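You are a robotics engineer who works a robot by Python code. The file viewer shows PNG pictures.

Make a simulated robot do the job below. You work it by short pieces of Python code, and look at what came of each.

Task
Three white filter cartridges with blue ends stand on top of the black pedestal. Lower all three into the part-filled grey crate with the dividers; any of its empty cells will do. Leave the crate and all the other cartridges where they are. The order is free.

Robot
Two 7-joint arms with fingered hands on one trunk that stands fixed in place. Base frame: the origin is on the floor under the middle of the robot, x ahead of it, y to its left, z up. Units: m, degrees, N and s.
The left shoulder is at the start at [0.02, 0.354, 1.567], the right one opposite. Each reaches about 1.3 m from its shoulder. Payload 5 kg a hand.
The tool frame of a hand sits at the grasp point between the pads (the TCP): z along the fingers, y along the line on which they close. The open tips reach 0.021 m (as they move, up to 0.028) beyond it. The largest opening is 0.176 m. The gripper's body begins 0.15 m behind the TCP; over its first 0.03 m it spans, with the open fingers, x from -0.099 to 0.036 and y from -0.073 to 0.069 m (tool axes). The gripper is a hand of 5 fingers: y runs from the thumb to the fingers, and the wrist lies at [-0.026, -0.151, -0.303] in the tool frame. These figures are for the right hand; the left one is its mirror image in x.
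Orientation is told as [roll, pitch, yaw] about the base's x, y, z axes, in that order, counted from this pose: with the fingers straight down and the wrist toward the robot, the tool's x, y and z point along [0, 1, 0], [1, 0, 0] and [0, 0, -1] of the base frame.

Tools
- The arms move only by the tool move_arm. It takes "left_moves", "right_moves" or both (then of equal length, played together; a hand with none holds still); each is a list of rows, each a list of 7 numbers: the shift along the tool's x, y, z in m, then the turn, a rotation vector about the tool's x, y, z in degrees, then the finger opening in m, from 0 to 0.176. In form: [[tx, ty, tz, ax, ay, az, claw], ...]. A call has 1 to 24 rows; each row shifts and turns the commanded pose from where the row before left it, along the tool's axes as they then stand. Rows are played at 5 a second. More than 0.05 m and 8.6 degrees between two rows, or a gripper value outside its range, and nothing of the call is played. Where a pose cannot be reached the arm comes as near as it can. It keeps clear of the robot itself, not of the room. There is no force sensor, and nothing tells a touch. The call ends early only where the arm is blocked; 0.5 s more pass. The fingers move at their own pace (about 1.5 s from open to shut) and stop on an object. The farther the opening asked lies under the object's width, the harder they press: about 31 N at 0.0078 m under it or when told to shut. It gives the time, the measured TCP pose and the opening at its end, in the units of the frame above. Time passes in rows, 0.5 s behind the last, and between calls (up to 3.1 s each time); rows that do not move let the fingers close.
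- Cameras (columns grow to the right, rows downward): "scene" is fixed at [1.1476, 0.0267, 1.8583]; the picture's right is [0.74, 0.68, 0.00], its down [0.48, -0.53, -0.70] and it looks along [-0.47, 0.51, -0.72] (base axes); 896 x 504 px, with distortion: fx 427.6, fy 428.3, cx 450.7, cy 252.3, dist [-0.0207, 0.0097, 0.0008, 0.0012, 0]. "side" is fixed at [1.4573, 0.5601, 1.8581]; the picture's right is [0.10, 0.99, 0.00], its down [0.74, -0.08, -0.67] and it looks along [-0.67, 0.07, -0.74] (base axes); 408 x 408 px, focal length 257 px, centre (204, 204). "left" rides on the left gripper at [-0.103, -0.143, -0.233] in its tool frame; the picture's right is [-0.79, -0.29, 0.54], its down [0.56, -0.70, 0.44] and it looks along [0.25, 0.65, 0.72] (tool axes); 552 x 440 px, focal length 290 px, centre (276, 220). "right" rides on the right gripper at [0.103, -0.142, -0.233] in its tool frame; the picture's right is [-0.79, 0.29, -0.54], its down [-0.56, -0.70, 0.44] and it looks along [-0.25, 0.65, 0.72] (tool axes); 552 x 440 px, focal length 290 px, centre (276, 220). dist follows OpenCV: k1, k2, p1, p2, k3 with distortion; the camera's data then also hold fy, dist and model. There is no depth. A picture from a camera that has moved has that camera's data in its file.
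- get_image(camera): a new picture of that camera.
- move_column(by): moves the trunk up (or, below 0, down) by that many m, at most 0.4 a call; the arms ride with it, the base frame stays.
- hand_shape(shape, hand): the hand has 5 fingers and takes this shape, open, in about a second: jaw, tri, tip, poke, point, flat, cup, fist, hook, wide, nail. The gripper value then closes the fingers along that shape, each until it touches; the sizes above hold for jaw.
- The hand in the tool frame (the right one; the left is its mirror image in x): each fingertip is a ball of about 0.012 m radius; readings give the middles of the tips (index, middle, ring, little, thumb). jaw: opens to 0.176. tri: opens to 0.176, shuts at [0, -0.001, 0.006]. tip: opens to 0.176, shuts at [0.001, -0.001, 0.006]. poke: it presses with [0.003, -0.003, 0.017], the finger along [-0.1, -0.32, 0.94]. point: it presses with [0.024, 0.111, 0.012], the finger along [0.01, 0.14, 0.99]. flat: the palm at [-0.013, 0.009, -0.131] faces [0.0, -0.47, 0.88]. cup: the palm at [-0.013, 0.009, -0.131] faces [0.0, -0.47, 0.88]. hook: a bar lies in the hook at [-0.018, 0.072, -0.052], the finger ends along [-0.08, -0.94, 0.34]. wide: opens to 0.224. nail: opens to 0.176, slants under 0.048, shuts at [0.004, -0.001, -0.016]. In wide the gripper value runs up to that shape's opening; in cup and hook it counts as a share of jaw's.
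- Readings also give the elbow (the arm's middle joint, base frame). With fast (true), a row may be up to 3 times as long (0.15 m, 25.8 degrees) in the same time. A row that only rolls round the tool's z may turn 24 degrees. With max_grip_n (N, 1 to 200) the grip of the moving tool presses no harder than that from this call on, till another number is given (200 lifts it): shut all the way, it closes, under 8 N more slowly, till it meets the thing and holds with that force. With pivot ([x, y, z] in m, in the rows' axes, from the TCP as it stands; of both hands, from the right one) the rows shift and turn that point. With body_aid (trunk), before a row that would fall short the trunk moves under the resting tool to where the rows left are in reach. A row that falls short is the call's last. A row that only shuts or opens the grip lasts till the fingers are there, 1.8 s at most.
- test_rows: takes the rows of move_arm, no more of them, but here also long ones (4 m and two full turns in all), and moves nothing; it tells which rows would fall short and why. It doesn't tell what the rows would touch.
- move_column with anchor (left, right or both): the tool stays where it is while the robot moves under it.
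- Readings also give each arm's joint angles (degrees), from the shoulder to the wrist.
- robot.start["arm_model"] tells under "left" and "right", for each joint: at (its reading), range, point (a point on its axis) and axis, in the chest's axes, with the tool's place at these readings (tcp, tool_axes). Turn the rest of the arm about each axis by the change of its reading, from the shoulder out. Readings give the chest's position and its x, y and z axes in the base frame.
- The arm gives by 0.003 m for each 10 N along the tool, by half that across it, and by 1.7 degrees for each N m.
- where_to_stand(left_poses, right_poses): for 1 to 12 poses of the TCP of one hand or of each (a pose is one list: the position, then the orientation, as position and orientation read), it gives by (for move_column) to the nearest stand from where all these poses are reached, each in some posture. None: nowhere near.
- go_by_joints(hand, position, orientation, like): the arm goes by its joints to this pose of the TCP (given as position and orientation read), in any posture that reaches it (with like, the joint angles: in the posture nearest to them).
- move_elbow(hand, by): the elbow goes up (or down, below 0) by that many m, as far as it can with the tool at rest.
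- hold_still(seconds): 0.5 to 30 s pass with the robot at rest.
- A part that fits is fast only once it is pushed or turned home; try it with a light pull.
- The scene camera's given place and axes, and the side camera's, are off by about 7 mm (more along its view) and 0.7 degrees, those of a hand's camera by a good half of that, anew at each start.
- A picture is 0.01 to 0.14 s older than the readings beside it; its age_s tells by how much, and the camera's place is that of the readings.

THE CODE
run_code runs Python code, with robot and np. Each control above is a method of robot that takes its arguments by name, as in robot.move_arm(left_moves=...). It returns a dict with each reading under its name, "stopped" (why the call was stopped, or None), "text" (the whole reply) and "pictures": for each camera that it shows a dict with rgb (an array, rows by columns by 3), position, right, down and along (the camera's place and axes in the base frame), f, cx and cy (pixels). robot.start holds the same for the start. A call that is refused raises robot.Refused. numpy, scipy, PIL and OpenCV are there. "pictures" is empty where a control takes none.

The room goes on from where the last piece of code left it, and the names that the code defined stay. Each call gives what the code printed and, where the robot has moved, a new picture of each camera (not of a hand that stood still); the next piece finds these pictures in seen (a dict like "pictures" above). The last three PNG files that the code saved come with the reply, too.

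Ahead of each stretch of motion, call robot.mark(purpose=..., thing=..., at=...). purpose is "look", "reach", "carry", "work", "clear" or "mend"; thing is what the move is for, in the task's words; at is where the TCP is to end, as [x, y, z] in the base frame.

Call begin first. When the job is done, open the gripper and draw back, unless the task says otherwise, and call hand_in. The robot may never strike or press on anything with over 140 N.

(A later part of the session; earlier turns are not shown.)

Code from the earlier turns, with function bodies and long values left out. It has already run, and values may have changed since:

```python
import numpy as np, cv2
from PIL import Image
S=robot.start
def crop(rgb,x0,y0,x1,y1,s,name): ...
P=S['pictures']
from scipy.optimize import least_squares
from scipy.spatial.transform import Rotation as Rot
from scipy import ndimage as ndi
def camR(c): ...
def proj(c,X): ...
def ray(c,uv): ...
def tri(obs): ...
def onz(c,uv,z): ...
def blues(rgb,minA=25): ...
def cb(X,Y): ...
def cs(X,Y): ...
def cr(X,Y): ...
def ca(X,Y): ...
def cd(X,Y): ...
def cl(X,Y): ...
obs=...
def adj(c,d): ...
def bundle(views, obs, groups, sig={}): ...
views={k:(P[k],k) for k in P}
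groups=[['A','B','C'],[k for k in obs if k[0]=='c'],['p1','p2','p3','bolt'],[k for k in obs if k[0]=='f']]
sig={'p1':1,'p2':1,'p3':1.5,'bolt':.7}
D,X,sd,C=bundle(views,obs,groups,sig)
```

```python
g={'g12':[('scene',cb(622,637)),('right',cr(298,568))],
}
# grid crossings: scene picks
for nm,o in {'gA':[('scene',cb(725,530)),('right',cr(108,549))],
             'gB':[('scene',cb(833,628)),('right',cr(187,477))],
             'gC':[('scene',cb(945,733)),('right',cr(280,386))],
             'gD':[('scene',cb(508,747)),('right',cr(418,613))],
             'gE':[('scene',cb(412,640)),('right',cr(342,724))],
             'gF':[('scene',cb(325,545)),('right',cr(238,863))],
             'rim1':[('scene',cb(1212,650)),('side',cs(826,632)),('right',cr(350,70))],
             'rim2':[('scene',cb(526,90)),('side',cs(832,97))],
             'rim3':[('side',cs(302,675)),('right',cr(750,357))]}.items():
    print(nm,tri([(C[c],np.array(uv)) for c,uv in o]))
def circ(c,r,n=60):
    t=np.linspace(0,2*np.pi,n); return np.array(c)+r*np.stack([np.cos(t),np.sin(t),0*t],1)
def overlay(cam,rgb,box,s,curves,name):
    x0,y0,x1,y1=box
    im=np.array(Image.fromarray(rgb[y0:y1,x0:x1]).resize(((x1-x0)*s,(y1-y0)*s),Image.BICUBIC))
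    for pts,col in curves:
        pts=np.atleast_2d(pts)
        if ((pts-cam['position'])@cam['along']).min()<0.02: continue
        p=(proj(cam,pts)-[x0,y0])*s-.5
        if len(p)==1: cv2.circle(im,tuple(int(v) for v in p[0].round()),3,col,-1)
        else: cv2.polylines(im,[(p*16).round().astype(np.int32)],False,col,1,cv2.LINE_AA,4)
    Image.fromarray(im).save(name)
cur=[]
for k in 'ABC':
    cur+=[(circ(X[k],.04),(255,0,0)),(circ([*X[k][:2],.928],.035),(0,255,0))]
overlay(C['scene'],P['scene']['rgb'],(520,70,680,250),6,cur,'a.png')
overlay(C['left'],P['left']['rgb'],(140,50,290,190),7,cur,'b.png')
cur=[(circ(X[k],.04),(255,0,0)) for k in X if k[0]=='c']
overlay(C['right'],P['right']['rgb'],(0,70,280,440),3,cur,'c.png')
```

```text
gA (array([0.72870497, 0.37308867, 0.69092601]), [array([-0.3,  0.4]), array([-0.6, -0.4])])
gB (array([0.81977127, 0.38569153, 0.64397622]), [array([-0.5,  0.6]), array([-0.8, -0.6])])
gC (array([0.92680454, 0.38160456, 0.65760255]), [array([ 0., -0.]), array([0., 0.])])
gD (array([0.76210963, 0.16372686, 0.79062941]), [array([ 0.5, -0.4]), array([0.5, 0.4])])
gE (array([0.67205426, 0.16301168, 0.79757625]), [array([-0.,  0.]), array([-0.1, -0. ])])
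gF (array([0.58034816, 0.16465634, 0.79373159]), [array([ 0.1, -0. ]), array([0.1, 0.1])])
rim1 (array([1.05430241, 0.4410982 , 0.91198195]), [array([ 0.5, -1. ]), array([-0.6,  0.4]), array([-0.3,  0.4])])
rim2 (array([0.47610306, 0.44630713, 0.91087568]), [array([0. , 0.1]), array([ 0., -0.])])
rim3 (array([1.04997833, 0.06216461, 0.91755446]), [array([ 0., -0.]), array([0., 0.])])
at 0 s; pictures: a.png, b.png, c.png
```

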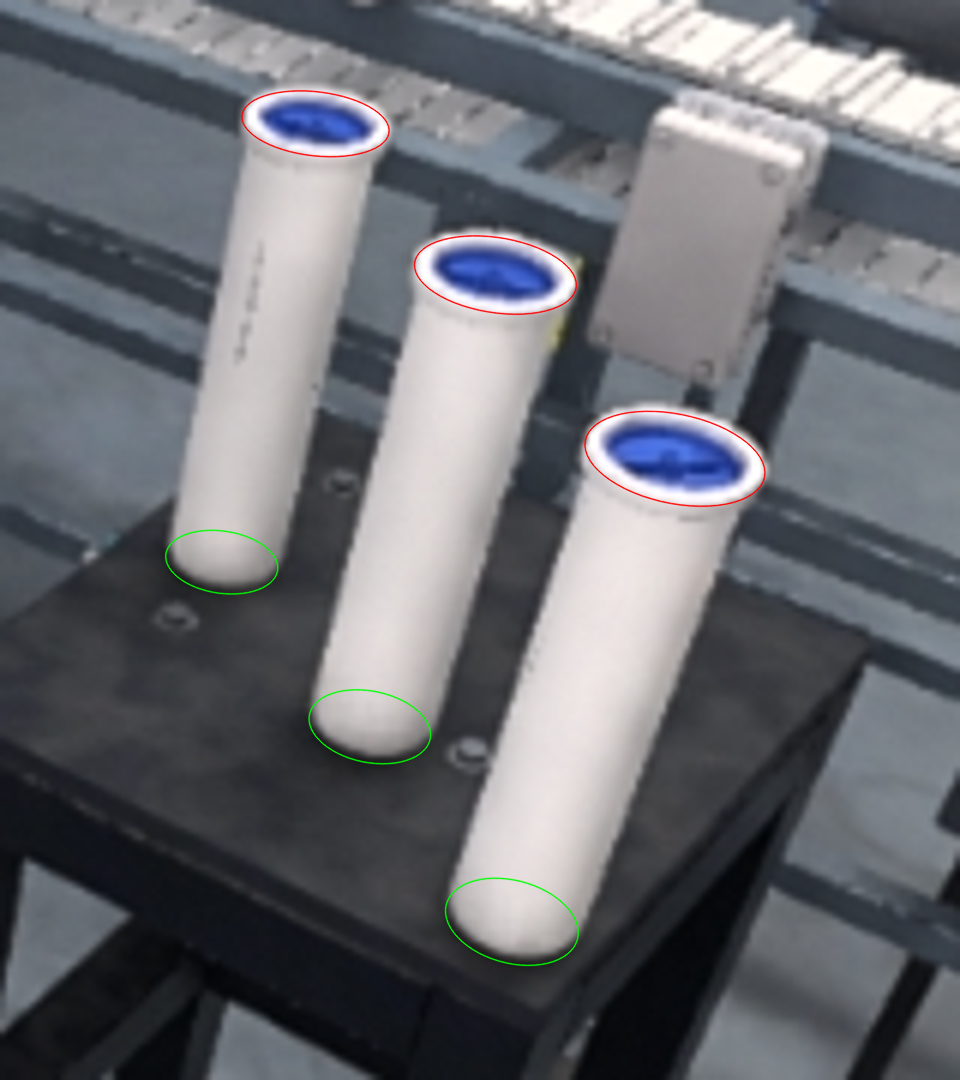

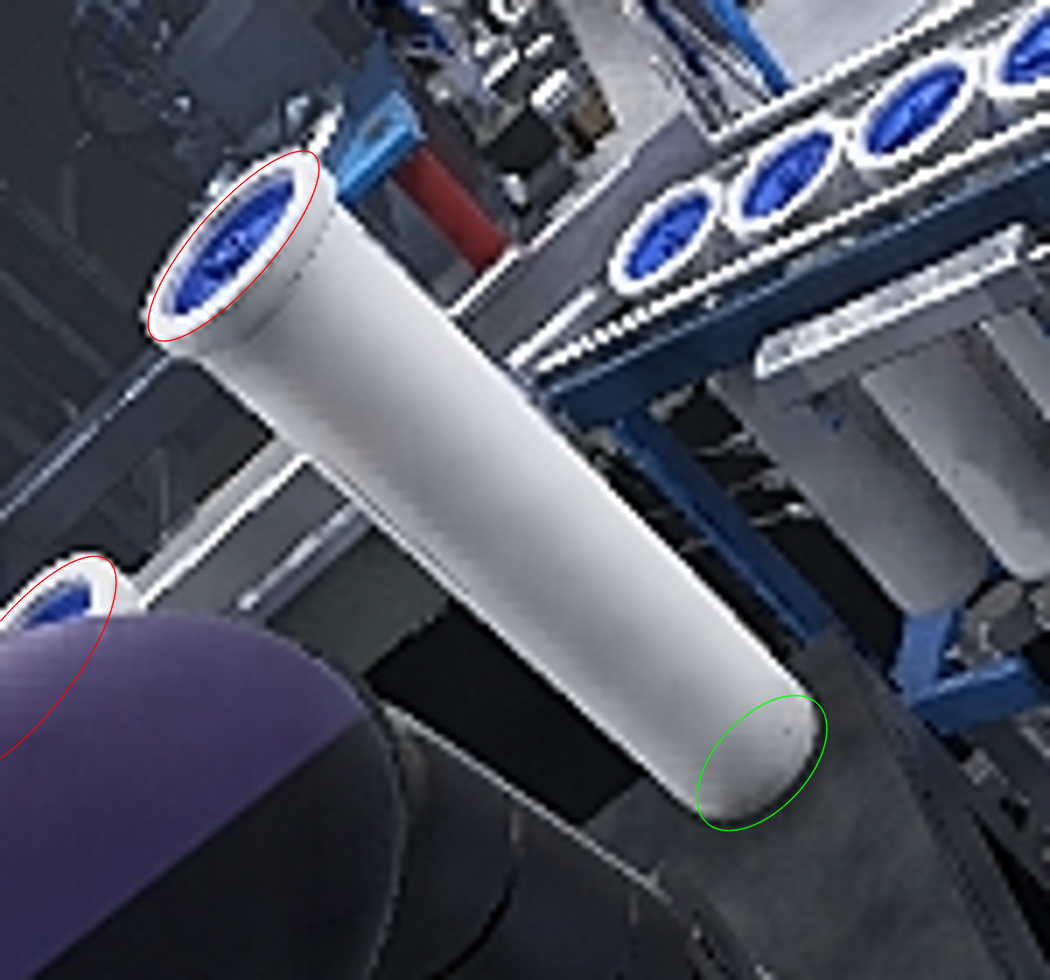

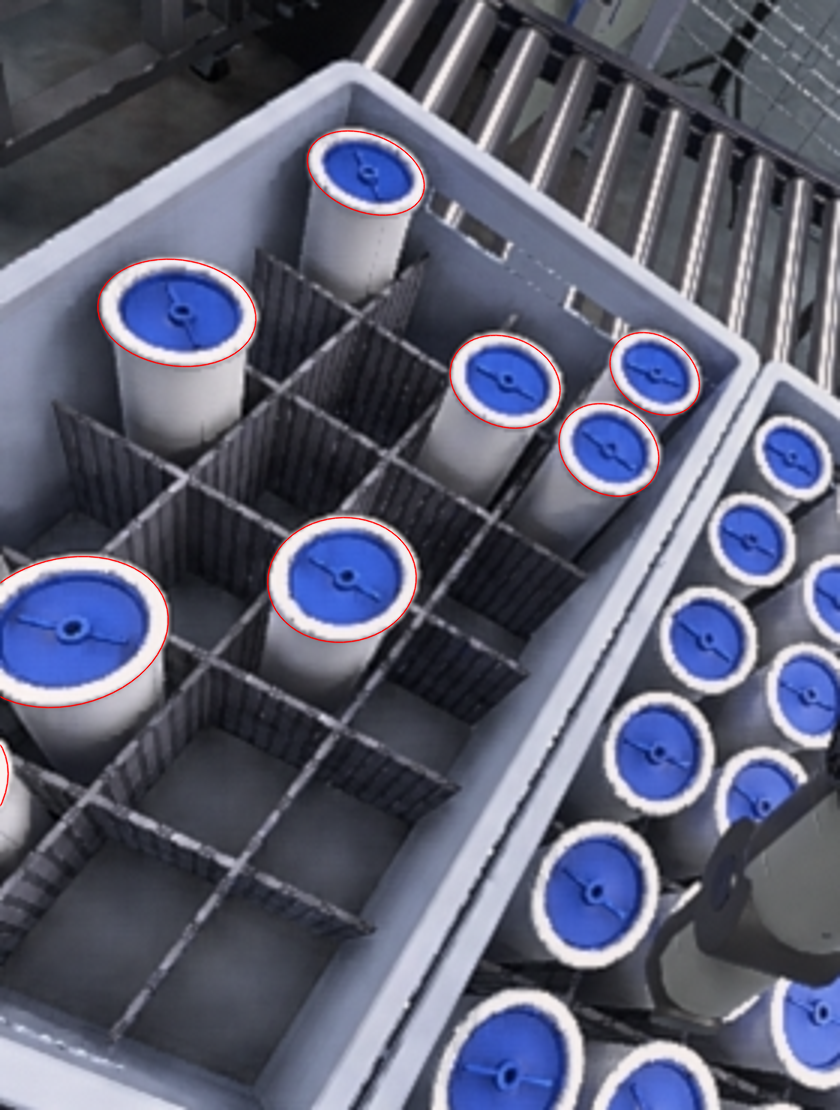

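```python
sc_pts=[cb(325,545),cb(412,640),cb(508,747),cb(438,445),cb(630,442),cb(725,530),cb(833,628),cb(945,733),cb(622,637),cb(842,855)]
r_pts=[cr(238,863),cr(342,724),cr(418,613),cr(492,517),cr(88,795),cr(210,661),cr(385,458),cr(187,477),cr(280,386),cr(358,316)]
for z in (.74,.76,.78,.8):
    print(z); print(np.array([onz(C['scene'],p,z)[:2] for p in sc_pts]).round(3).tolist()); print(np.array([onz(C['right'],p,z)[:2] for p in r_pts]).round(3).tolist())
```

```text
0.74
[[0.552, 0.171], [0.646, 0.17], [0.744, 0.169], [0.552, 0.269], [0.651, 0.361], [0.746, 0.36], [0.845, 0.36], [0.942, 0.357], [0.747, 0.263], [0.94, 0.262]]
[[0.585, 0.166], [0.685, 0.164], [0.78, 0.166], [0.883, 0.163], [0.585, 0.262], [0.682, 0.26], [0.879, 0.261], [0.785, 0.357], [0.885, 0.358], [0.982, 0.356]]
0.76
[[0.562, 0.169], [0.655, 0.168], [0.751, 0.166], [0.562, 0.265], [0.66, 0.356], [0.753, 0.354], [0.851, 0.354], [0.945, 0.352], [0.754, 0.259], [0.944, 0.258]]
[[0.583, 0.165], [0.681, 0.163], [0.773, 0.166], [0.873, 0.163], [0.583, 0.259], [0.678, 0.257], [0.869, 0.258], [0.777, 0.351], [0.875, 0.353], [0.969, 0.351]]
0.78
[[0.573, 0.166], [0.664, 0.165], [0.758, 0.164], [0.573, 0.261], [0.668, 0.35], [0.76, 0.348], [0.856, 0.348], [0.949, 0.346], [0.761, 0.255], [0.948, 0.253]]
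[[0.582, 0.165], [0.676, 0.163], [0.766, 0.165], [0.863, 0.162], [0.581, 0.256], [0.674, 0.254], [0.859, 0.255], [0.77, 0.345], [0.865, 0.347], [0.956, 0.345]]
0.8
[[0.584, 0.164], [0.673, 0.163], [0.765, 0.161], [0.583, 0.256], [0.677, 0.344], [0.767, 0.342], [0.861, 0.342], [0.953, 0.34], [0.768, 0.251], [0.951, 0.249]]
[[0.58, 0.165], [0.671, 0.163], [0.759, 0.165], [0.853, 0.162], [0.58, 0.253], [0.669, 0.251], [0.849, 0.252], [0.763, 0.34], [0.855, 0.341], [0.943, 0.339]]
at 0 s; pictures: none, as the robot has not moved
```

```python
R0=np.array([[0,1,0],[1,0,0],[0,0,-1]],float).T
def ori2R(o): return Rot.from_euler('xyz',o,degrees=True).as_matrix()@R0
def R2ori(R): return Rot.from_matrix(R@R0.T).as_euler('xyz',degrees=True)
for k in 'ABC':
    for yaw in (30,45,60):
        for z in (1.19,):
            try:
                r=robot.where_to_stand(left_poses=[[*X[k][:2],z,0,0,yaw],[*X[k][:2],z+.05,0,0,yaw]])
                print(k,yaw,r['text'])
            except Exception as e: print(k,yaw,'ERR',e)
for p in ([.904,.299,.865,0,0,0],[.81,.209,.865,0,0,90],[.625,.119,.865,0,0,0],[.717,.119,.865,0,0,0],[.81,.299,.865,0,0,0]):
    r=robot.where_to_stand(left_poses=[p]); print(p,r['text'])
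```

```text
A 30 by: None
A 45 by: None
A 60 by: None
B 30 by: None
B 45 by: None
B 60 by: None
C 30 by: None
C 45 by: None
C 60 by: None
[0.904, 0.299, 0.865, 0, 0, 0] by: -0.2
[0.81, 0.209, 0.865, 0, 0, 90] by: -0.5
[0.625, 0.119, 0.865, 0, 0, 0] by: 0.0
[0.717, 0.119, 0.865, 0, 0, 0] by: 0.0
[0.81, 0.299, 0.865, 0, 0, 0] by: 0.0
at 0 s; pictures: scene, side
```

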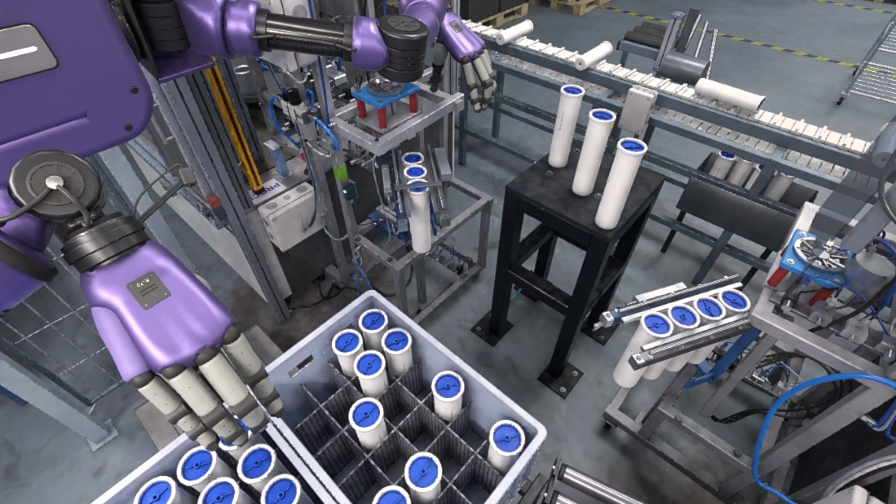

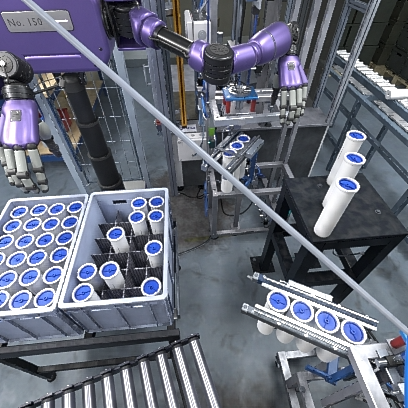

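```python
AM=S['arm_model']['left']; q0=np.array(AM['at']); rng=np.array(AM['range']); pts=np.array(AM['point']); axs=np.array(AM['axis']); axs/=np.linalg.norm(axs,axis=1)[:,None]
def orth(R):
    U,_,Vt=np.linalg.svd(R); return U@Vt
chest_p=np.array(S['chest position']); chest_R=orth(np.array(S['chest axes']).T)
def fk(q,cp=None,cR=None,allp=False):
    cp=chest_p if cp is None else cp; cR=chest_R if cR is None else cR
    R=np.eye(3);t=np.zeros(3);J=[]
    for i in range(7):
        J.append(cp+cR@(R@pts[i]+t))
        Ri=Rot.from_rotvec(axs[i]*np.radians(q[i]-q0[i])).as_matrix()
        t=t+R@(pts[i]-Ri@pts[i]); R=R@Ri
    p=cp+cR@(R@np.array(AM['tcp'])+t); Rt=cR@R@orth(np.array(AM['tool_axes']).T)
    return (p,Rt,np.array(J)) if allp else (p,Rt)
print(fk(q0)[0],R2ori(fk(q0)[1]),fk(q0,allp=True)[2])
def ik(p,R,qs,cp=None,cR=None,w=0.002):
    def f(q):
        a,b=fk(q,cp,cR); return np.r_[(a-p)*100,Rot.from_matrix(b@R.T).as_rotvec()*30,(q-qs)*w*.1]
    o=least_squares(f,np.clip(qs,rng[:,0]+1.01,rng[:,1]-1.01),bounds=(rng[:,0]+1,rng[:,1]-1))
    a,b=fk(o.x,cp,cR); return o.x,np.linalg.norm(a-p),np.degrees(Rot.from_matrix(b@R.T).magnitude())
sh=fk(q0,allp=True)[2][1]
for e in (2,10,20,30,40):
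    q=q0.copy();q[3]=e;J=fk(q,allp=True)[2];print(e,np.linalg.norm(J[5]-J[1]))
for k in 'ABC':
    az=np.degrees(np.arctan2(*(X[k]-sh)[[1,0]]))
    for pitch in (0,-5,-10,-15,-20):
        R=ori2R([0,pitch,az]); q,e,a=ik(np.r_[X[k][:2],1.19],R,q0); 
        r=robot.where_to_stand(left_poses=[[*X[k][:2],1.19,0,pitch,az],[*X[k][:2],1.25,0,pitch,az]])
        print(k,round(az),pitch,q.round(0),round(e,4),round(a,1),r['text'])
```

```text
[0.23738606 1.05316355 1.20004671] [ 0.07166937 -0.76797798  0.05060796] [[0.02030625 0.26840004 1.56671163]
 [0.02030618 0.35410004 1.56670306]
 [0.12992193 0.45279755 1.54090208]
 [0.36145335 0.71059191 1.48270389]
 [0.29046782 0.844992   1.48418378]
 [0.08259714 1.07889349 1.5006635 ]
 [0.11633087 1.07898916 1.45713883]]
2 0.9611531328536648
10 0.9627771471917725
20 0.9582227317644826
30 0.9463873966038899
40 0.9273616638724975
A 62 0 [ 77.  49.  84.  29. 119.  55. 160.] 0.0 0.0 by: None
A 62 -5 [ 78.  43.  90.  42. 122.  51. 150.] 0.0 0.0 by: None
A 62 -10 [ 80.  39.  95.  50. 125.  46. 140.] 0.0 0.0 by: 0.0
A 62 -15 [ 83.  36. 101.  57. 130.  41. 128.] 0.0 0.0 by: 0.0
A 62 -20 [ 87.  35. 107.  62. 138.  36. 112.] 0.0 0.0 by: -0.1
B 53 0 [ 80.  45.  80.  19. 117.  52. 166.] 0.0 0.0 by: None
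B 53 -5 [ 79.  36.  87.  37. 121.  50. 153.] 0.0 0.0 by: None
B 53 -10 [ 80.  32.  92.  46. 124.  45. 143.] 0.0 0.0 by: 0.0
B 53 -15 [ 83.  29.  99.  53. 129.  40. 130.] 0.0 0.0 by: -0.1
B 53 -20 [ 87.  27. 107.  58. 136.  35. 114.] 0.0 0.0 by: -0.1
C 44 0 [ 85.  40. 100.  10.  90.  46. 171.] 0.0094 1.7 by: None
C 44 -5 [ 80.  34.  82.  22. 117.  47. 162.] 0.0 0.0 by: None
C 44 -10 [ 80.  27.  89.  37. 122.  44. 149.] 0.0 0.0 by: None
C 44 -15 [ 82.  23.  96.  46. 126.  39. 136.] 0.0 0.0 by: -0.1
C 44 -20 [ 86.  21. 105.  52. 133.  33. 120.] 0.0 0.0 by: -0.1
at 0 s; pictures: scene, side
```

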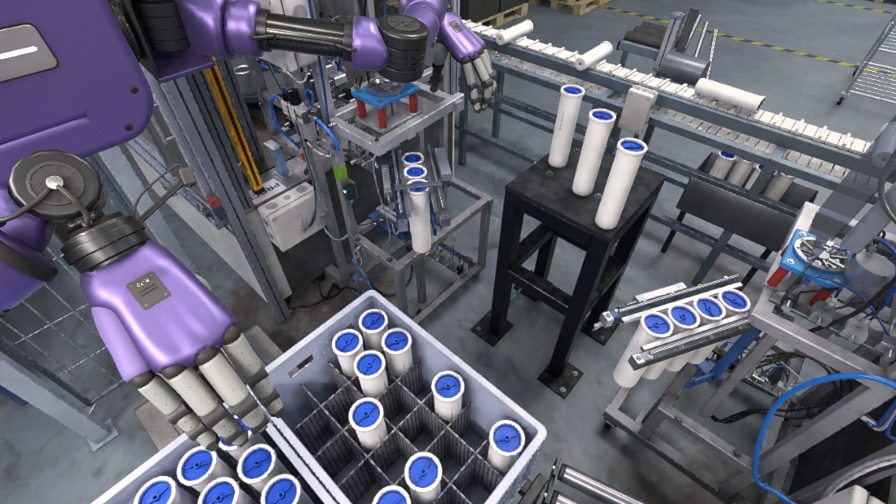

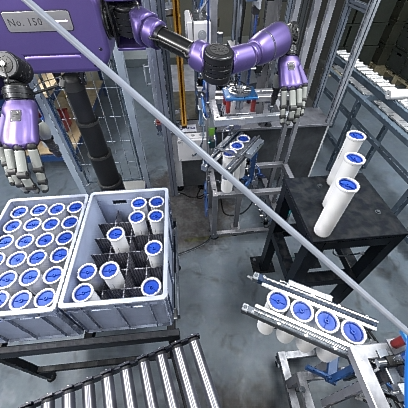

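```python
def rows_between(poses,p,R):
    rows=[]
    for p2,R2,w in poses:
        rows.append([*(R.T@(np.array(p2)-p)),*np.degrees(Rot.from_matrix(R.T@R2).as_rotvec()),w]); p=np.array(p2);R=R2
    return [[float(v) for v in r] for r in rows]
pL=np.array(S['left_position']);RL=ori2R(S['left_orientation'])
for k,az in (('A',62),('B',53),('C',44)):
  for o in ([0,0,az],[0,0,az-15],[0,-5,az-10],[-15,0,az+25],[15,0,az-20],[25,0,az-30]):
    R=ori2R(o)
    r=robot.test_rows(left_moves=rows_between([([.40,1.10,1.28],ori2R([o[0]/2,o[1]/2,o[2]/2]),.15),([*X[k][:2],1.27],R,.15),([*X[k][:2],1.19],R,.15)],pL,RL))
    print(k,o,r['text'])
```

```text
A [0, 0, 62] every row is in reach
left fingertips at the last pose, as now bent (base frame): [[0.592, 1.402, 1.187], [0.566, 1.416, 1.186], [0.541, 1.43, 1.193], [0.515, 1.44, 1.225], [0.489, 1.229, 1.189]]
A [0, 0, 47] every row is in reach
left fingertips at the last pose, as now bent (base frame): [[0.612, 1.385, 1.187], [0.59, 1.405, 1.186], [0.569, 1.425, 1.193], [0.548, 1.442, 1.225], [0.467, 1.245, 1.188]]
A [0, -5, 52] every row is in reach
left fingertips at the last pose, as now bent (base frame): [[0.606, 1.391, 1.196], [0.582, 1.409, 1.194], [0.56, 1.428, 1.201], [0.535, 1.44, 1.233], [0.474, 1.239, 1.18]]
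A [-15, 0, 87] left hand would fall short: row 2, 3 (row 2: joint 7 at its end (1 is at the shoulder); short by 0.011 m and 2.0 degrees; another posture of the arm reaches the last pose; with body_aid the robot looks for a place from which the rows are in reach)
left fingertips at the last pose, as now bent (base frame): [[0.553, 1.418, 1.19], [0.524, 1.419, 1.181], [0.495, 1.422, 1.18], [0.46, 1.421, 1.204], [0.532, 1.218, 1.189]]
A [15, 0, 42] every row is in reach
left fingertips at the last pose, as now bent (base frame): [[0.616, 1.379, 1.184], [0.597, 1.401, 1.191], [0.58, 1.421, 1.205], [0.565, 1.432, 1.243], [0.46, 1.252, 1.189]]
A [25, 0, 32] every row is in reach
left fingertips at the last pose, as now bent (base frame): [[0.625, 1.366, 1.183], [0.61, 1.389, 1.194], [0.598, 1.409, 1.213], [0.59, 1.417, 1.253], [0.45, 1.266, 1.189]]
B [0, 0, 53] every row is in reach
left fingertips at the last pose, as now bent (base frame): [[0.76, 1.306, 1.187], [0.736, 1.324, 1.186], [0.713, 1.342, 1.193], [0.689, 1.356, 1.225], [0.63, 1.152, 1.189]]
B [0, 0, 38] left hand would fall short: row 2, 3 (row 2: the arm is stretched; short by 0.005 m and 0.0 degrees; no clear posture reaches the last pose from here; it does with the tool turned by [30.0, -4.0, 0.0] degrees about the base axes; with body_aid the robot looks for a place from which the rows are in reach)
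left fingertips at the last pose, as now bent (base frame): [[0.776, 1.286, 1.187], [0.758, 1.309, 1.186], [0.741, 1.333, 1.193], [0.722, 1.352, 1.225], [0.611, 1.17, 1.189]]
B [0, -5, 43] every row is in reach
left fingertips at the last pose, as now bent (base frame): [[0.771, 1.293, 1.196], [0.751, 1.315, 1.195], [0.731, 1.337, 1.202], [0.709, 1.352, 1.233], [0.618, 1.164, 1.18]]
B [-15, 0, 78] left hand would fall short: row 2, 3 (row 2: joint 7 at its end (1 is at the shoulder); short by 0.02 m and 3.0 degrees; another posture of the arm reaches the last pose; with body_aid the robot looks for a place from which the rows are in reach)
left fingertips at the last pose, as now bent (base frame): [[0.723, 1.328, 1.19], [0.695, 1.334, 1.181], [0.666, 1.341, 1.18], [0.632, 1.345, 1.204], [0.671, 1.134, 1.189]]
B [15, 0, 33] every row is in reach
left fingertips at the last pose, as now bent (base frame): [[0.78, 1.28, 1.185], [0.764, 1.304, 1.191], [0.75, 1.327, 1.205], [0.738, 1.34, 1.243], [0.606, 1.178, 1.189]]
B [25, 0, 23] every row is in reach
left fingertips at the last pose, as now bent (base frame): [[0.786, 1.265, 1.183], [0.775, 1.291, 1.195], [0.767, 1.313, 1.213], [0.759, 1.321, 1.254], [0.597, 1.195, 1.189]]
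C [0, 0, 44] left hand would fall short: row 2, 3 (row 2: the arm is stretched; short by 0.017 m and 1.0 degrees; no clear posture reaches the last pose from here; it does with the tool turned by [30.0, 0.0, 0.0] degrees about the base axes; with body_aid the robot looks for a place from which the rows are in reach)
left fingertips at the last pose, as now bent (base frame): [[0.914, 1.196, 1.187], [0.893, 1.217, 1.186], [0.873, 1.239, 1.193], [0.852, 1.256, 1.225], [0.762, 1.063, 1.189]]
C [0, 0, 29] left hand would fall short: row 2, 3 (row 2: the arm is stretched; short by 0.037 m and 1.0 degrees; no clear posture reaches the last pose from here; it does with the tool turned by [29.0, -8.0, 0.0] degrees about the base axes; with body_aid the robot looks for a place from which the rows are in reach)
left fingertips at the last pose, as now bent (base frame): [[0.927, 1.173, 1.188], [0.913, 1.199, 1.187], [0.899, 1.225, 1.193], [0.883, 1.247, 1.225], [0.746, 1.085, 1.189]]
C [0, -5, 34] every row is in reach
left fingertips at the last pose, as now bent (base frame): [[0.923, 1.181, 1.196], [0.907, 1.206, 1.195], [0.891, 1.23, 1.202], [0.871, 1.249, 1.234], [0.751, 1.077, 1.18]]
C [-15, 0, 69] left hand would fall short: row 2, 3 (row 2: joint 7 at its end (1 is at the shoulder); short by 0.044 m and 3.0 degrees; another posture of the arm reaches the last pose; with body_aid the robot looks for a place from which the rows are in reach)
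left fingertips at the last pose, as now bent (base frame): [[0.881, 1.223, 1.19], [0.855, 1.233, 1.182], [0.827, 1.245, 1.181], [0.794, 1.254, 1.205], [0.799, 1.039, 1.189]]
C [15, 0, 24] left hand would fall short: row 2, 3 (row 2: the arm is stretched; short by 0.004 m and 0.0 degrees; no clear posture reaches the last pose from here; it does with the tool turned by [28.0, -10.0, -5.0] degrees about the base axes; with body_aid the robot looks for a place from which the rows are in reach)
left fingertips at the last pose, as now bent (base frame): [[0.929, 1.166, 1.185], [0.917, 1.193, 1.192], [0.908, 1.217, 1.206], [0.898, 1.232, 1.244], [0.742, 1.093, 1.189]]
C [25, 0, 14] every row is in reach
left fingertips at the last pose, as now bent (base frame): [[0.933, 1.151, 1.183], [0.927, 1.178, 1.195], [0.922, 1.201, 1.214], [0.916, 1.211, 1.254], [0.736, 1.111, 1.189]]
at 0 s; pictures: scene, side
```

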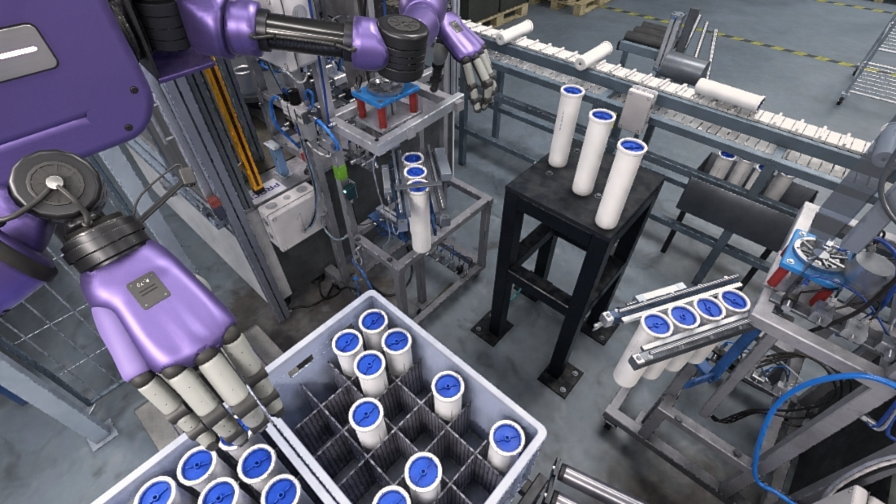

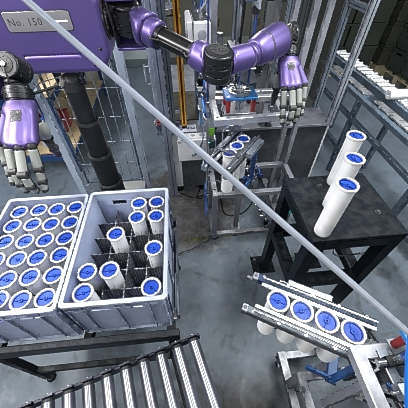

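```python
cx_=[.533,.625,.717,.810,.904,.996]; cy_=[.119,.209,.299,.390]
for cell,yaws in (((4,2),(0,-15,-30)),((3,1),(-45,-70,-90)),((3,2),(0,-45)),((2,2),(45,30,-45)),((1,0),(0,-20)),((2,0),(0,))):
  for yaw in yaws:
    R=ori2R([0,-6,yaw]); c=[cx_[cell[0]],cy_[cell[1]]]
    r=robot.test_rows(left_moves=rows_between([([.40,1.10,1.28],ori2R([0,-3,30]),.15),([*X['A'][:2],1.26],ori2R([0,-6,54]),.1),([.72,.8,1.26],ori2R([0,-6,(54+yaw)/2]),.1),([*c,1.22],R,.1),([*c,1.05],R,.1),([*c,.86],R,.1)],pL,RL))
    print(cell,yaw,r['text'].split('\n')[0])
```

```text
(4, 2) 0 left hand would fall short: row 4, 5, 6 (row 4: the arm would meet the robot's body; short by 0.209 m and 11.0 degrees; another posture of the arm reaches the last pose; with body_aid the robot looks for a place from which the rows are in reach)
(4, 2) -15 left hand would fall short: row 4, 5, 6 (row 4: the arm would meet the robot's body; short by 0.137 m and 9.0 degrees; another posture of the arm reaches the last pose; with body_aid the robot looks for a place from which the rows are in reach)
(4, 2) -30 left hand would fall short: row 4, 5 (row 4: the arm would meet the robot's body; short by 0.037 m and 3.0 degrees; another posture of the arm reaches the last pose; with body_aid the robot looks for a place from which the rows are in reach)
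(3, 1) -45 left hand would fall short: row 4, 5, 6 (row 4: the arm would meet the robot's body; short by 0.156 m and 13.0 degrees; another posture of the arm reaches the last pose; with body_aid the robot looks for a place from which the rows are in reach)
(3, 1) -70 left hand would fall short: row 4, 5 (row 4: the arm would meet the robot's body; short by 0.053 m and 5.0 degrees; another posture of the arm reaches the last pose; with body_aid the robot looks for a place from which the rows are in reach)
(3, 1) -90 every row is in reach
(3, 2) 0 left hand would fall short: row 4, 5, 6 (row 4: the arm would meet the robot's body; short by 0.215 m and 12.0 degrees; another posture of the arm reaches the last pose; with body_aid the robot looks for a place from which the rows are in reach)
(3, 2) -45 left hand would fall short: row 4, 5 (row 4: the arm would meet the robot's body; short by 0.024 m and 2.0 degrees; another posture of the arm reaches the last pose; with body_aid the robot looks for a place from which the rows are in reach)
(2, 2) 45 left hand would fall short: row 4, 5, 6 (row 4: the arm would meet the robot's body; short by 0.333 m and 3.0 degrees; another posture of the arm reaches the last pose; with body_aid the robot looks for a place from which the rows are in reach)
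(2, 2) 30 left hand would fall short: row 4, 5, 6 (row 4: the arm would meet the robot's body; short by 0.218 m and 5.0 degrees; another posture of the arm reaches the last pose; with body_aid the robot looks for a place from which the rows are in reach)
(2, 2) -45 left hand would fall short: row 4, 5, 6 (row 4: the arm would meet the robot's body; short by 0.06 m and 6.0 degrees; another posture of the arm reaches the last pose; with body_aid the robot looks for a place from which the rows are in reach)
(1, 0) 0 left hand would fall short: row 4, 5, 6 (row 4: the arm would meet the robot's body; short by 0.42 m and 16.0 degrees; another posture of the arm reaches the last pose; with body_aid the robot looks for a place from which the rows are in reach)
(1, 0) -20 left hand would fall short: row 4, 5, 6 (row 4: the arm would meet the robot's body; short by 0.365 m and 20.0 degrees; another posture of the arm reaches the last pose; with body_aid the robot looks for a place from which the rows are in reach)
(2, 0) 0 left hand would fall short: row 4, 5, 6 (row 4: the arm would meet the robot's body; short by 0.414 m and 16.0 degrees; another posture of the arm reaches the last pose; with body_aid the robot looks for a place from which the rows are in reach)
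at 0 s; pictures: scene, side
```

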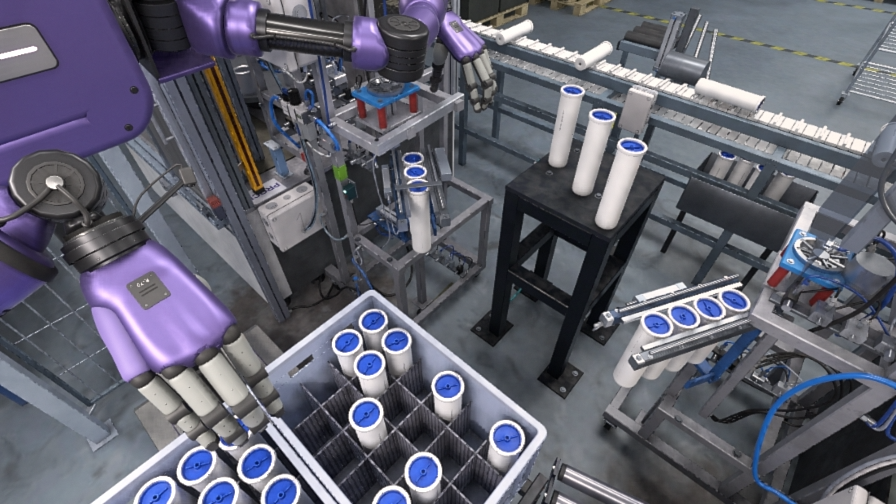

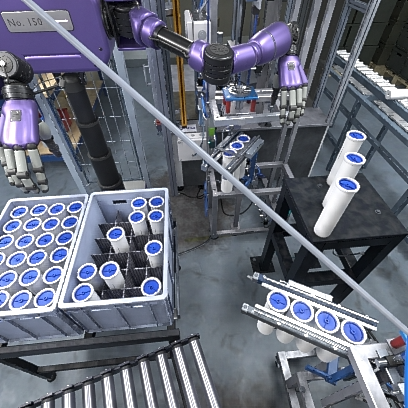

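```python
pR=np.array(S['right_position']);RR=ori2R(S['right_orientation'])
for tgt in ([.62,-.15,1.25],[.58,-.30,1.25]):
 print(tgt)
 for cell,yaws in (((4,2),(0,-15,-30)),((3,1),(-70,-90)),((3,2),(0,-45)),((2,2),(45,-45)),((1,0),(0,-20)),((2,0),(0,-20))):
  for yaw in yaws:
    R=ori2R([0,-6,yaw]); c=[cx_[cell[0]],cy_[cell[1]]]
    L=rows_between([([.40,1.10,1.28],ori2R([0,-3,30]),.15),([*X['A'][:2],1.26],ori2R([0,-6,54]),.1),([.72,.8,1.26],ori2R([0,-6,(54+yaw)/2]),.1),([*c,1.22],R,.1),([*c,1.05],R,.1),([*c,.86],R,.1)],pL,RL)
    Rr=rows_between([(tgt,RR,.175)]*6,pR,RR)
    r=robot.test_rows(left_moves=L,right_moves=Rr)
    print(cell,yaw,[l for l in r['text'].split('\n') if 'fingertips' not in l])
```

```text
[0.62, -0.15, 1.25]
(4, 2) 0 ["left hand would fall short: row 4, 5, 6 (row 4: the arm would meet the robot's body; short by 0.209 m and 11.0 degrees; another posture of the arm reaches the last pose; with body_aid the robot looks for a place from which the rows are in reach)"]
(4, 2) -15 ["left hand would fall short: row 4, 5, 6 (row 4: the arm would meet the robot's body; short by 0.137 m and 9.0 degrees; another posture of the arm reaches the last pose; with body_aid the robot looks for a place from which the rows are in reach)"]
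(4, 2) -30 ["left hand would fall short: row 4, 5 (row 4: the arm would meet the robot's body; short by 0.037 m and 3.0 degrees; another posture of the arm reaches the last pose; with body_aid the robot looks for a place from which the rows are in reach)"]
(3, 1) -70 ["left hand would fall short: row 4, 5 (row 4: the arm would meet the robot's body; short by 0.053 m and 5.0 degrees; another posture of the arm reaches the last pose; with body_aid the robot looks for a place from which the rows are in reach)"]
(3, 1) -90 ['every row is in reach']
(3, 2) 0 ["left hand would fall short: row 4, 5, 6 (row 4: the arm would meet the robot's body; short by 0.215 m and 12.0 degrees; another posture of the arm reaches the last pose; with body_aid the robot looks for a place from which the rows are in reach)"]
(3, 2) -45 ["left hand would fall short: row 4, 5 (row 4: the arm would meet the robot's body; short by 0.024 m and 2.0 degrees; another posture of the arm reaches the last pose; with body_aid the robot looks for a place from which the rows are in reach)"]
(2, 2) 45 ["left hand would fall short: row 4, 5, 6 (row 4: the arm would meet the robot's body; short by 0.324 m and 3.0 degrees; another posture of the arm reaches the last pose; with body_aid the robot looks for a place from which the rows are in reach)"]
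(2, 2) -45 ["left hand would fall short: row 4, 5, 6 (row 4: the arm would meet the robot's body; short by 0.06 m and 6.0 degrees; another posture of the arm reaches the last pose; with body_aid the robot looks for a place from which the rows are in reach)"]
(1, 0) 0 ["left hand would fall short: row 4, 5, 6 (row 4: the arm would meet the robot's body; short by 0.42 m and 16.0 degrees; another posture of the arm reaches the last pose; with body_aid the robot looks for a place from which the rows are in reach)"]
(1, 0) -20 ["left hand would fall short: row 4, 5, 6 (row 4: the arm would meet the robot's body; short by 0.365 m and 20.0 degrees; another posture of the arm reaches the last pose; with body_aid the robot looks for a place from which the rows are in reach)"]
(2, 0) 0 ["left hand would fall short: row 4, 5, 6 (row 4: the arm would meet the robot's body; short by 0.414 m and 16.0 degrees; another posture of the arm reaches the last pose; with body_aid the robot looks for a place from which the rows are in reach)"]
(2, 0) -20 ["left hand would fall short: row 4, 5, 6 (row 4: the arm would meet the robot's body; short by 0.36 m and 20.0 degrees; another posture of the arm reaches the last pose; with body_aid the robot looks for a place from which the rows are in reach)"]
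[0.58, -0.3, 1.25]
(4, 2) 0 ["left hand would fall short: row 4, 5, 6 (row 4: the arm would meet the robot's body; short by 0.209 m and 11.0 degrees; another posture of the arm reaches the last pose; with body_aid the robot looks for a place from which the rows are in reach)"]
(4, 2) -15 ["left hand would fall short: row 4, 5, 6 (row 4: the arm would meet the robot's body; short by 0.137 m and 9.0 degrees; another posture of the arm reaches the last pose; with body_aid the robot looks for a place from which the rows are in reach)"]
(4, 2) -30 ["left hand would fall short: row 4, 5 (row 4: the arm would meet the robot's body; short by 0.037 m and 3.0 degrees; another posture of the arm reaches the last pose; with body_aid the robot looks for a place from which the rows are in reach)"]
(3, 1) -70 ["left hand would fall short: row 4, 5 (row 4: the arm would meet the robot's body; short by 0.053 m and 5.0 degrees; another posture of the arm reaches the last pose; with body_aid the robot looks for a place from which the rows are in reach)"]
(3, 1) -90 ['every row is in reach']
(3, 2) 0 ["left hand would fall short: row 4, 5, 6 (row 4: the arm would meet the robot's body; short by 0.215 m and 12.0 degrees; another posture of the arm reaches the last pose; with body_aid the robot looks for a place from which the rows are in reach)"]
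(3, 2) -45 ["left hand would fall short: row 4, 5 (row 4: the arm would meet the robot's body; short by 0.024 m and 2.0 degrees; another posture of the arm reaches the last pose; with body_aid the robot looks for a place from which the rows are in reach)"]
(2, 2) 45 ["left hand would fall short: row 4, 5, 6 (row 4: the arm would meet the robot's body; short by 0.324 m and 3.0 degrees; another posture of the arm reaches the last pose; with body_aid the robot looks for a place from which the rows are in reach)"]
(2, 2) -45 ["left hand would fall short: row 4, 5, 6 (row 4: the arm would meet the robot's body; short by 0.06 m and 6.0 degrees; another posture of the arm reaches the last pose; with body_aid the robot looks for a place from which the rows are in reach)"]
(1, 0) 0 ["left hand would fall short: row 4, 5, 6 (row 4: the arm would meet the robot's body; short by 0.42 m and 16.0 degrees; another posture of the arm reaches the last pose; with body_aid the robot looks for a place from which the rows are in reach)"]
(1, 0) -20 ["left hand would fall short: row 4, 5, 6 (row 4: the arm would meet the robot's body; short by 0.365 m and 20.0 degrees; another posture of the arm reaches the last pose; with body_aid the robot looks for a place from which the rows are in reach)"]
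(2, 0) 0 ["left hand would fall short: row 4, 5, 6 (row 4: the arm would meet the robot's body; short by 0.414 m and 16.0 degrees; another posture of the arm reaches the last pose; with body_aid the robot looks for a place from which the rows are in reach)"]
(2, 0) -20 ["left hand would fall short: row 4, 5, 6 (row 4: the arm would meet the robot's body; short by 0.36 m and 20.0 degrees; another posture of the arm reaches the last pose; with body_aid the robot looks for a place from which the rows are in reach)"]
at 0 s; pictures: scene, side
```

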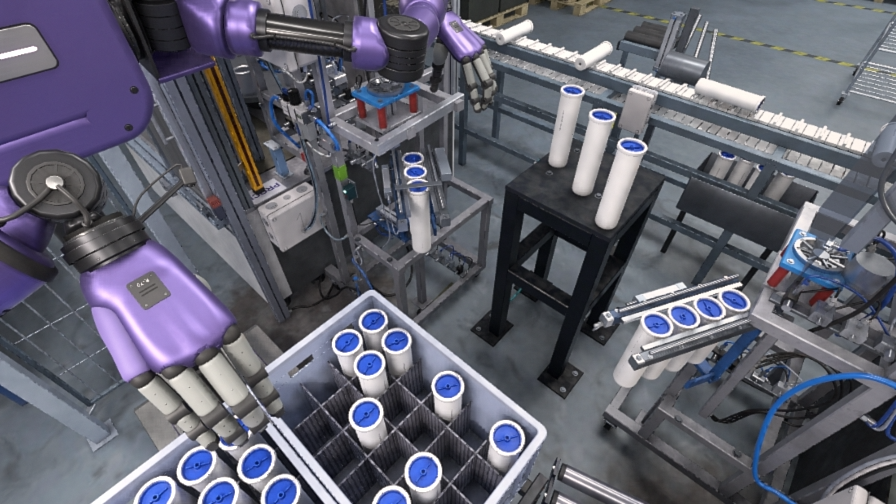

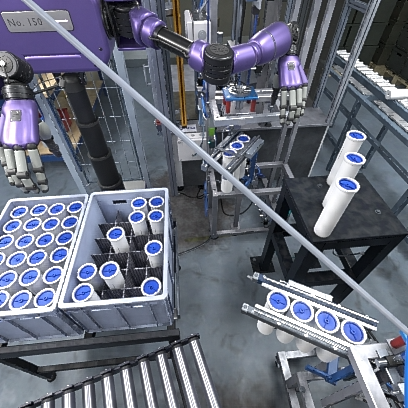

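```python
chest_p=np.array([0.0228+0.0215,0.001,1.5663]); chest_R=Rot.from_rotvec([0,0.0288,0]).as_matrix()
print(fk(q0)[0],R2ori(fk(q0)[1]))
def ik3(p,R,q3,qs):
    def f(x):
        q=np.insert(x,2,q3);a,b=fk(q); return np.r_[(a-p)*100,Rot.from_matrix(b@R.T).as_rotvec()*30]
    lo=np.delete(rng[:,0],2);hi=np.delete(rng[:,1],2)
    o=least_squares(f,np.clip(np.delete(qs,2),lo+.1,hi-.1),bounds=(lo,hi)); return np.insert(o.x,2,q3),np.sqrt(2*o.cost)
np.set_printoptions(suppress=True,linewidth=160)
targets={'Ahov':([*X['A'][:2],1.28],[0,-6,54]),'C':([*X['C'][:2],1.19],[0,-7,40]),'42h':([.904,.299,1.22],[0,-6,0]),'42l':([.904,.299,.86],[0,-6,0]),
 '31h':([.81,.209,1.22],[0,-6,-90]),'31l':([.81,.209,.86],[0,-6,-90]),'10h':([.625,.119,1.22],[0,-6,0]),'10l':([.625,.119,.86],[0,-6,0])}
for n,(p,o) in targets.items():
    for q3 in (30,0,-40,-80):
        q,e=ik3(np.array(p),ori2R(o),q3,np.array([70,40,q3,60,10-q3,-60,0.])); print(n,q.round(0),round(e,2),'elbow',fk(q,allp=True)[2][3].round(2))
```

```text
[0.25396149 1.054      1.19730957] [ 0.07807556 -0.00023837  0.05048251]
Ahov [ 36.  64.  30.  47.  25. -70.  -3.] 0.0 elbow [0.18 0.81 1.42]
Ahov [ 20.  82.   0.  47.  62. -56.  13.] 0.0 elbow [0.1  0.85 1.51]
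Ahov [ 44.  88. -40.  47.  76. -50.  16.] 0.0 elbow [0.09 0.85 1.56]
Ahov [ 81.  89. -80.  47.  78. -48.  16.] 0.0 elbow [0.09 0.85 1.56]
C [ 60.  40.  30.  37.  -1. -60. -11.] 0.0 elbow [0.38 0.69 1.4 ]
C [ 56.  50.   0.  37.  25. -57.   2.] 0.0 elbow [0.33 0.74 1.41]
C [ 63.  60. -40.  37.  53. -50.  13.] 0.0 elbow [0.29 0.78 1.46]
C [ 78.  64. -80.  37.  75. -42.  19.] 0.0 elbow [0.29 0.79 1.52]
42h [ 49. -23.  30.  93. -19. -91. -28.] 4.46 elbow [0.41 0.18 1.28]
42h [ 39.  -4.   0.  98.  -4. -93.  -1.] 0.0 elbow [0.38 0.32 1.2 ]
42h [ 52.  31. -40.  98.  29. -84.  38.] 0.0 elbow [0.4  0.59 1.31]
42h [ 78.  44. -80.  98.  45. -68.  60.] 0.0 elbow [0.42 0.67 1.49]
42l [ 28. -23.  30.  76. -14. -52. -27.] 0.0 elbow [0.28 0.18 1.17]
42l [ 23.  -3.   0.  76.  -3. -55.   1.] 0.0 elbow [0.26 0.33 1.12]
42l [ 32.  23. -40.  76.  12. -53.  37.] 0.0 elbow [0.31 0.53 1.18]
42l [ 53.  34. -80.  76.  21. -46.  67.] 0.0 elbow [0.39 0.6  1.31]
31h [  56.  -16.   30.   69.   11. -115.  -86.] 8.64 elbow [0.46 0.23 1.32]
31h [  49.    3.    0.   77.   52. -115.  -64.] 0.5 elbow [0.44 0.39 1.26]
31h [ 59.  29. -40.  77.  90. -88. -55.] 0.0 elbow [0.44 0.57 1.35]
31h [ 80.  39. -80.  77. 118. -67. -60.] 0.0 elbow [0.45 0.64 1.5 ]
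31l [  42.  -10.   30.   50.   15.  -97. -105.] 0.0 elbow [0.39 0.28 1.22]
31l [ 39.   2.   0.  50.  45. -90. -92.] 0.0 elbow [0.38 0.38 1.2 ]
31l [ 45.  18. -40.  50.  82. -73. -84.] 0.0 elbow [0.39 0.49 1.24]
31l [ 59.  26. -80.  50. 117. -57. -87.] 0.0 elbow [0.44 0.54 1.33]
10h [  23.  -23.   30.  132.   18. -115.  -24.] 21.41 elbow [0.25 0.18 1.15]
10h [  19.  -23.    0.  132.  -10. -110.  -10.] 8.77 elbow [0.22 0.16 1.14]
10h [  32.   12.  -40.  132.    2. -115.   43.] 0.47 elbow [0.32 0.44 1.16]
10h [  72.   34.  -80.  132.   34. -101.   88.] 0.0 elbow [0.46 0.6  1.43]
10l [  6. -23.  30.  98.  23. -74. -43.] 18.33 elbow [0.11 0.18 1.1 ]
10l [ -9. -23.   0. 109. -10. -56. -12.] 4.17 elbow [-0.    0.16  1.11]
10l [  5.  14. -40. 109. -16. -71.  45.] 0.0 elbow [0.1  0.45 1.08]
10l [ 36.  31. -80. 109.  -3. -77.  82.] 0.0 elbow [0.3  0.58 1.21]
at 0 s; pictures: none, as the robot has not moved
```

```python
hand_pts=np.array([[0,0,0.02],[-.011,.11,.01],[.075,.11,-.02],[0,-.11,.01],[-.103,-.143,-.233],[.1,.07,-.13]])
def sweep(qa,qb,n=11,show=True):
    pa=fk(qa)[0];pb=fk(qb)[0];dev=0;zmin=9
    for s in np.linspace(0,1,n):
        q=qa+(qb-qa)*s;p,R,J=fk(q,allp=True);H=p+hand_pts@R.T
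        t=np.clip((p-pa)@(pb-pa)/((pb-pa)@(pb-pa)+1e-9),0,1);d=np.linalg.norm(p-pa-t*(pb-pa));dev=max(dev,d);zmin=min(zmin,H[:,2].min())
        if show: print('  ',p.round(2),'z',R[:,2].round(2),'low',H[H[:,2].argmin()].round(2),'elb',J[3].round(2),round(d,2))
    return round(dev,2),round(zmin,3)
for q3 in (60,30,0,-40):
    q,e=ik3(np.array([.50,1.26,1.32]),ori2R([0,-6,54]),q3,np.array([70,40,q3,60,10-q3,-60,0.])); print(q.round(0),round(e,2)); print(sweep(q0,q))
crop(P['scene']['rgb'],300,0,540,270,4,'a.png')
crop(P['side']['rgb'],170,0,370,230,5,'b.png')
```

```text
[ 55.  44.  60.  67. -15. -84. -27.] 0.0
   [0.25 1.05 1.2 ] z [ 0.  0. -1.] low [0.25 1.05 1.18] elb [0.38 0.71 1.48] 0.0
   [0.11 1.13 1.19] z [-0.46  0.19 -0.87] low [0.21 1.12 1.13] elb [0.38 0.71 1.47] 0.16
   [-0.02  1.2   1.27] z [-0.79  0.37 -0.49] low [0.02 1.2  1.17] elb [0.37 0.71 1.46] 0.32
   [-0.1   1.27  1.42] z [-0.84  0.54  0.01] low [-0.11  1.27  1.31] elb [0.37 0.72 1.45] 0.47
   [-0.08  1.33  1.6 ] z [-0.58  0.67  0.45] low [0.03 1.32 1.46] elb [0.36 0.72 1.44] 0.59
   [0.04 1.38 1.74] z [-0.11  0.75  0.65] low [0.05 1.36 1.57] elb [0.36 0.72 1.43] 0.63
   [0.22 1.41 1.8 ] z [0.4  0.75 0.53] low [0.13 1.39 1.65] elb [0.35 0.72 1.42] 0.57
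   [0.41 1.41 1.75] z [0.73 0.68 0.13] low [0.24 1.41 1.68] elb [0.35 0.72 1.41] 0.47
   [0.53 1.39 1.62] z [ 0.76  0.53 -0.38] low [0.55 1.31 1.54] elb [0.34 0.72 1.4 ] 0.32
   [0.56 1.34 1.45] z [ 0.5   0.32 -0.81] low [0.53 1.25 1.39] elb [0.33 0.72 1.39] 0.16
   [0.5  1.26 1.32] z [ 0.06  0.08 -0.99] low [0.44 1.17 1.3 ] elb [0.33 0.72 1.39] 0.0
(np.float64(0.63), np.float64(1.126))
[  9.  75.  30.  60.  45. -74.  13.] 2.29
   [0.25 1.05 1.2 ] z [ 0.  0. -1.] low [0.25 1.05 1.18] elb [0.38 0.71 1.48] 0.0
   [0.08 1.16 1.22] z [-0.48  0.23 -0.84] low [0.17 1.17 1.16] elb [0.35 0.73 1.45] 0.21
   [-0.08  1.25  1.35] z [-0.82  0.4  -0.41] low [-0.03  1.28  1.26] elb [0.32 0.75 1.43] 0.42
   [-0.15  1.31  1.57] z [-0.87  0.46  0.18] low [-0.16  1.36  1.47] elb [0.28 0.77 1.41] 0.6
   [-0.1   1.34  1.8 ] z [-0.57  0.43  0.7 ] low [0.02 1.39 1.68] elb [0.25 0.78 1.4 ] 0.74
   [0.07 1.33 1.96] z [-0.03  0.35  0.94] low [0.11 1.4  1.8 ] elb [0.21 0.8  1.4 ] 0.78
   [0.31 1.31 2.01] z [0.56 0.24 0.8 ] low [0.21 1.08 1.86] elb [0.18 0.81 1.4 ] 0.72
   [0.52 1.29 1.92] z [0.93 0.16 0.32] low [0.4  1.38 1.84] elb [0.15 0.82 1.41] 0.6
   [0.65 1.27 1.72] z [ 0.95  0.12 -0.3 ] low [0.65 1.19 1.65] elb [0.13 0.83 1.42] 0.42
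   [0.64 1.27 1.49] z [ 0.59  0.09 -0.8 ] low [0.6  1.19 1.44] elb [0.11 0.83 1.44] 0.21
   [0.51 1.27 1.32] z [ 0.02  0.05 -1.  ] low [0.51 1.27 1.3 ] elb [0.09 0.84 1.46] 0.0
(np.float64(0.78), np.float64(1.16))
[ 10.  90.   0.  52.  73. -61.  18.] 4.09
   [0.25 1.05 1.2 ] z [ 0.  0. -1.] low [0.25 1.05 1.18] elb [0.38 0.71 1.48] 0.0
   [0.08 1.19 1.26] z [-0.47  0.28 -0.84] low [0.17 1.19 1.19] elb [0.34 0.74 1.46] 0.23
   [-0.06  1.29  1.42] z [-0.8   0.46 -0.39] low [-0.01  1.32  1.33] elb [0.3  0.77 1.44] 0.45
   [-0.11  1.34  1.66] z [-0.84  0.51  0.21] low [-0.11  1.4   1.56] elb [0.26 0.79 1.44] 0.65
   [-0.04  1.34  1.9 ] z [-0.54  0.43  0.73] low [0.09 1.39 1.78] elb [0.22 0.81 1.44] 0.78
   [0.15 1.31 2.06] z [0.01 0.27 0.96] low [0.14 1.08 1.88] elb [0.18 0.82 1.45] 0.82
   [0.4  1.27 2.08] z [0.58 0.11 0.81] low [0.26 1.07 1.92] elb [0.15 0.83 1.47] 0.77
   [0.62 1.23 1.96] z [0.95 0.01 0.31] low [0.51 1.35 1.88] elb [0.12 0.84 1.49] 0.64
   [0.73 1.23 1.73] z [ 0.95 -0.02 -0.31] low [0.71 1.14 1.67] elb [0.1  0.85 1.51] 0.46
   [0.69 1.25 1.49] z [ 0.58  0.01 -0.82] low [0.64 1.16 1.44] elb [0.09 0.85 1.54] 0.24
   [0.52 1.28 1.32] z [-0.01  0.02 -1.  ] low [0.52 1.28 1.3 ] elb [0.08 0.85 1.57] 0.0
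(np.float64(0.82), np.float64(1.177))
[  8. 111. -40.  66. 105. -32.  28.] 0.44
   [0.25 1.05 1.2 ] z [ 0.  0. -1.] low [0.25 1.05 1.18] elb [0.38 0.71 1.48] 0.0
   [0.06 1.2  1.3 ] z [-0.46  0.32 -0.83] low [0.16 1.21 1.25] elb [0.33 0.75 1.46] 0.26
   [-0.07  1.28  1.52] z [-0.79  0.5  -0.36] low [-0.02  1.33  1.43] elb [0.27 0.78 1.46] 0.51
   [-0.1   1.3   1.79] z [-0.84  0.49  0.25] low [-0.1   1.37  1.71] elb [0.22 0.81 1.47] 0.73
   [0.01 1.26 2.04] z [-0.55  0.33  0.77] low [0.08 1.02 1.89] elb [0.17 0.83 1.49] 0.87
   [0.23 1.18 2.18] z [-0.02  0.11  0.99] low [0.19 0.99 1.97] elb [0.13 0.84 1.51] 0.91
   [0.5  1.11 2.17] z [ 0.55 -0.08  0.83] low [0.33 0.96 1.98] elb [0.1  0.85 1.55] 0.86
   [0.71 1.08 2.  ] z [ 0.93 -0.17  0.34] low [0.47 0.95 1.92] elb [0.07 0.85 1.59] 0.73
   [0.8  1.11 1.74] z [ 0.95 -0.13 -0.28] low [0.78 1.02 1.67] elb [0.06 0.85 1.63] 0.53
   [0.72 1.18 1.48] z [ 0.61 -0.02 -0.79] low [0.67 1.09 1.43] elb [0.05 0.84 1.68] 0.28
   [0.5  1.26 1.32] z [ 0.05  0.08 -1.  ] low [0.44 1.17 1.3 ] elb [0.05 0.83 1.73] 0.0
(np.float64(0.91), np.float64(1.177))
at 0 s; pictures: a.png, b.png
```

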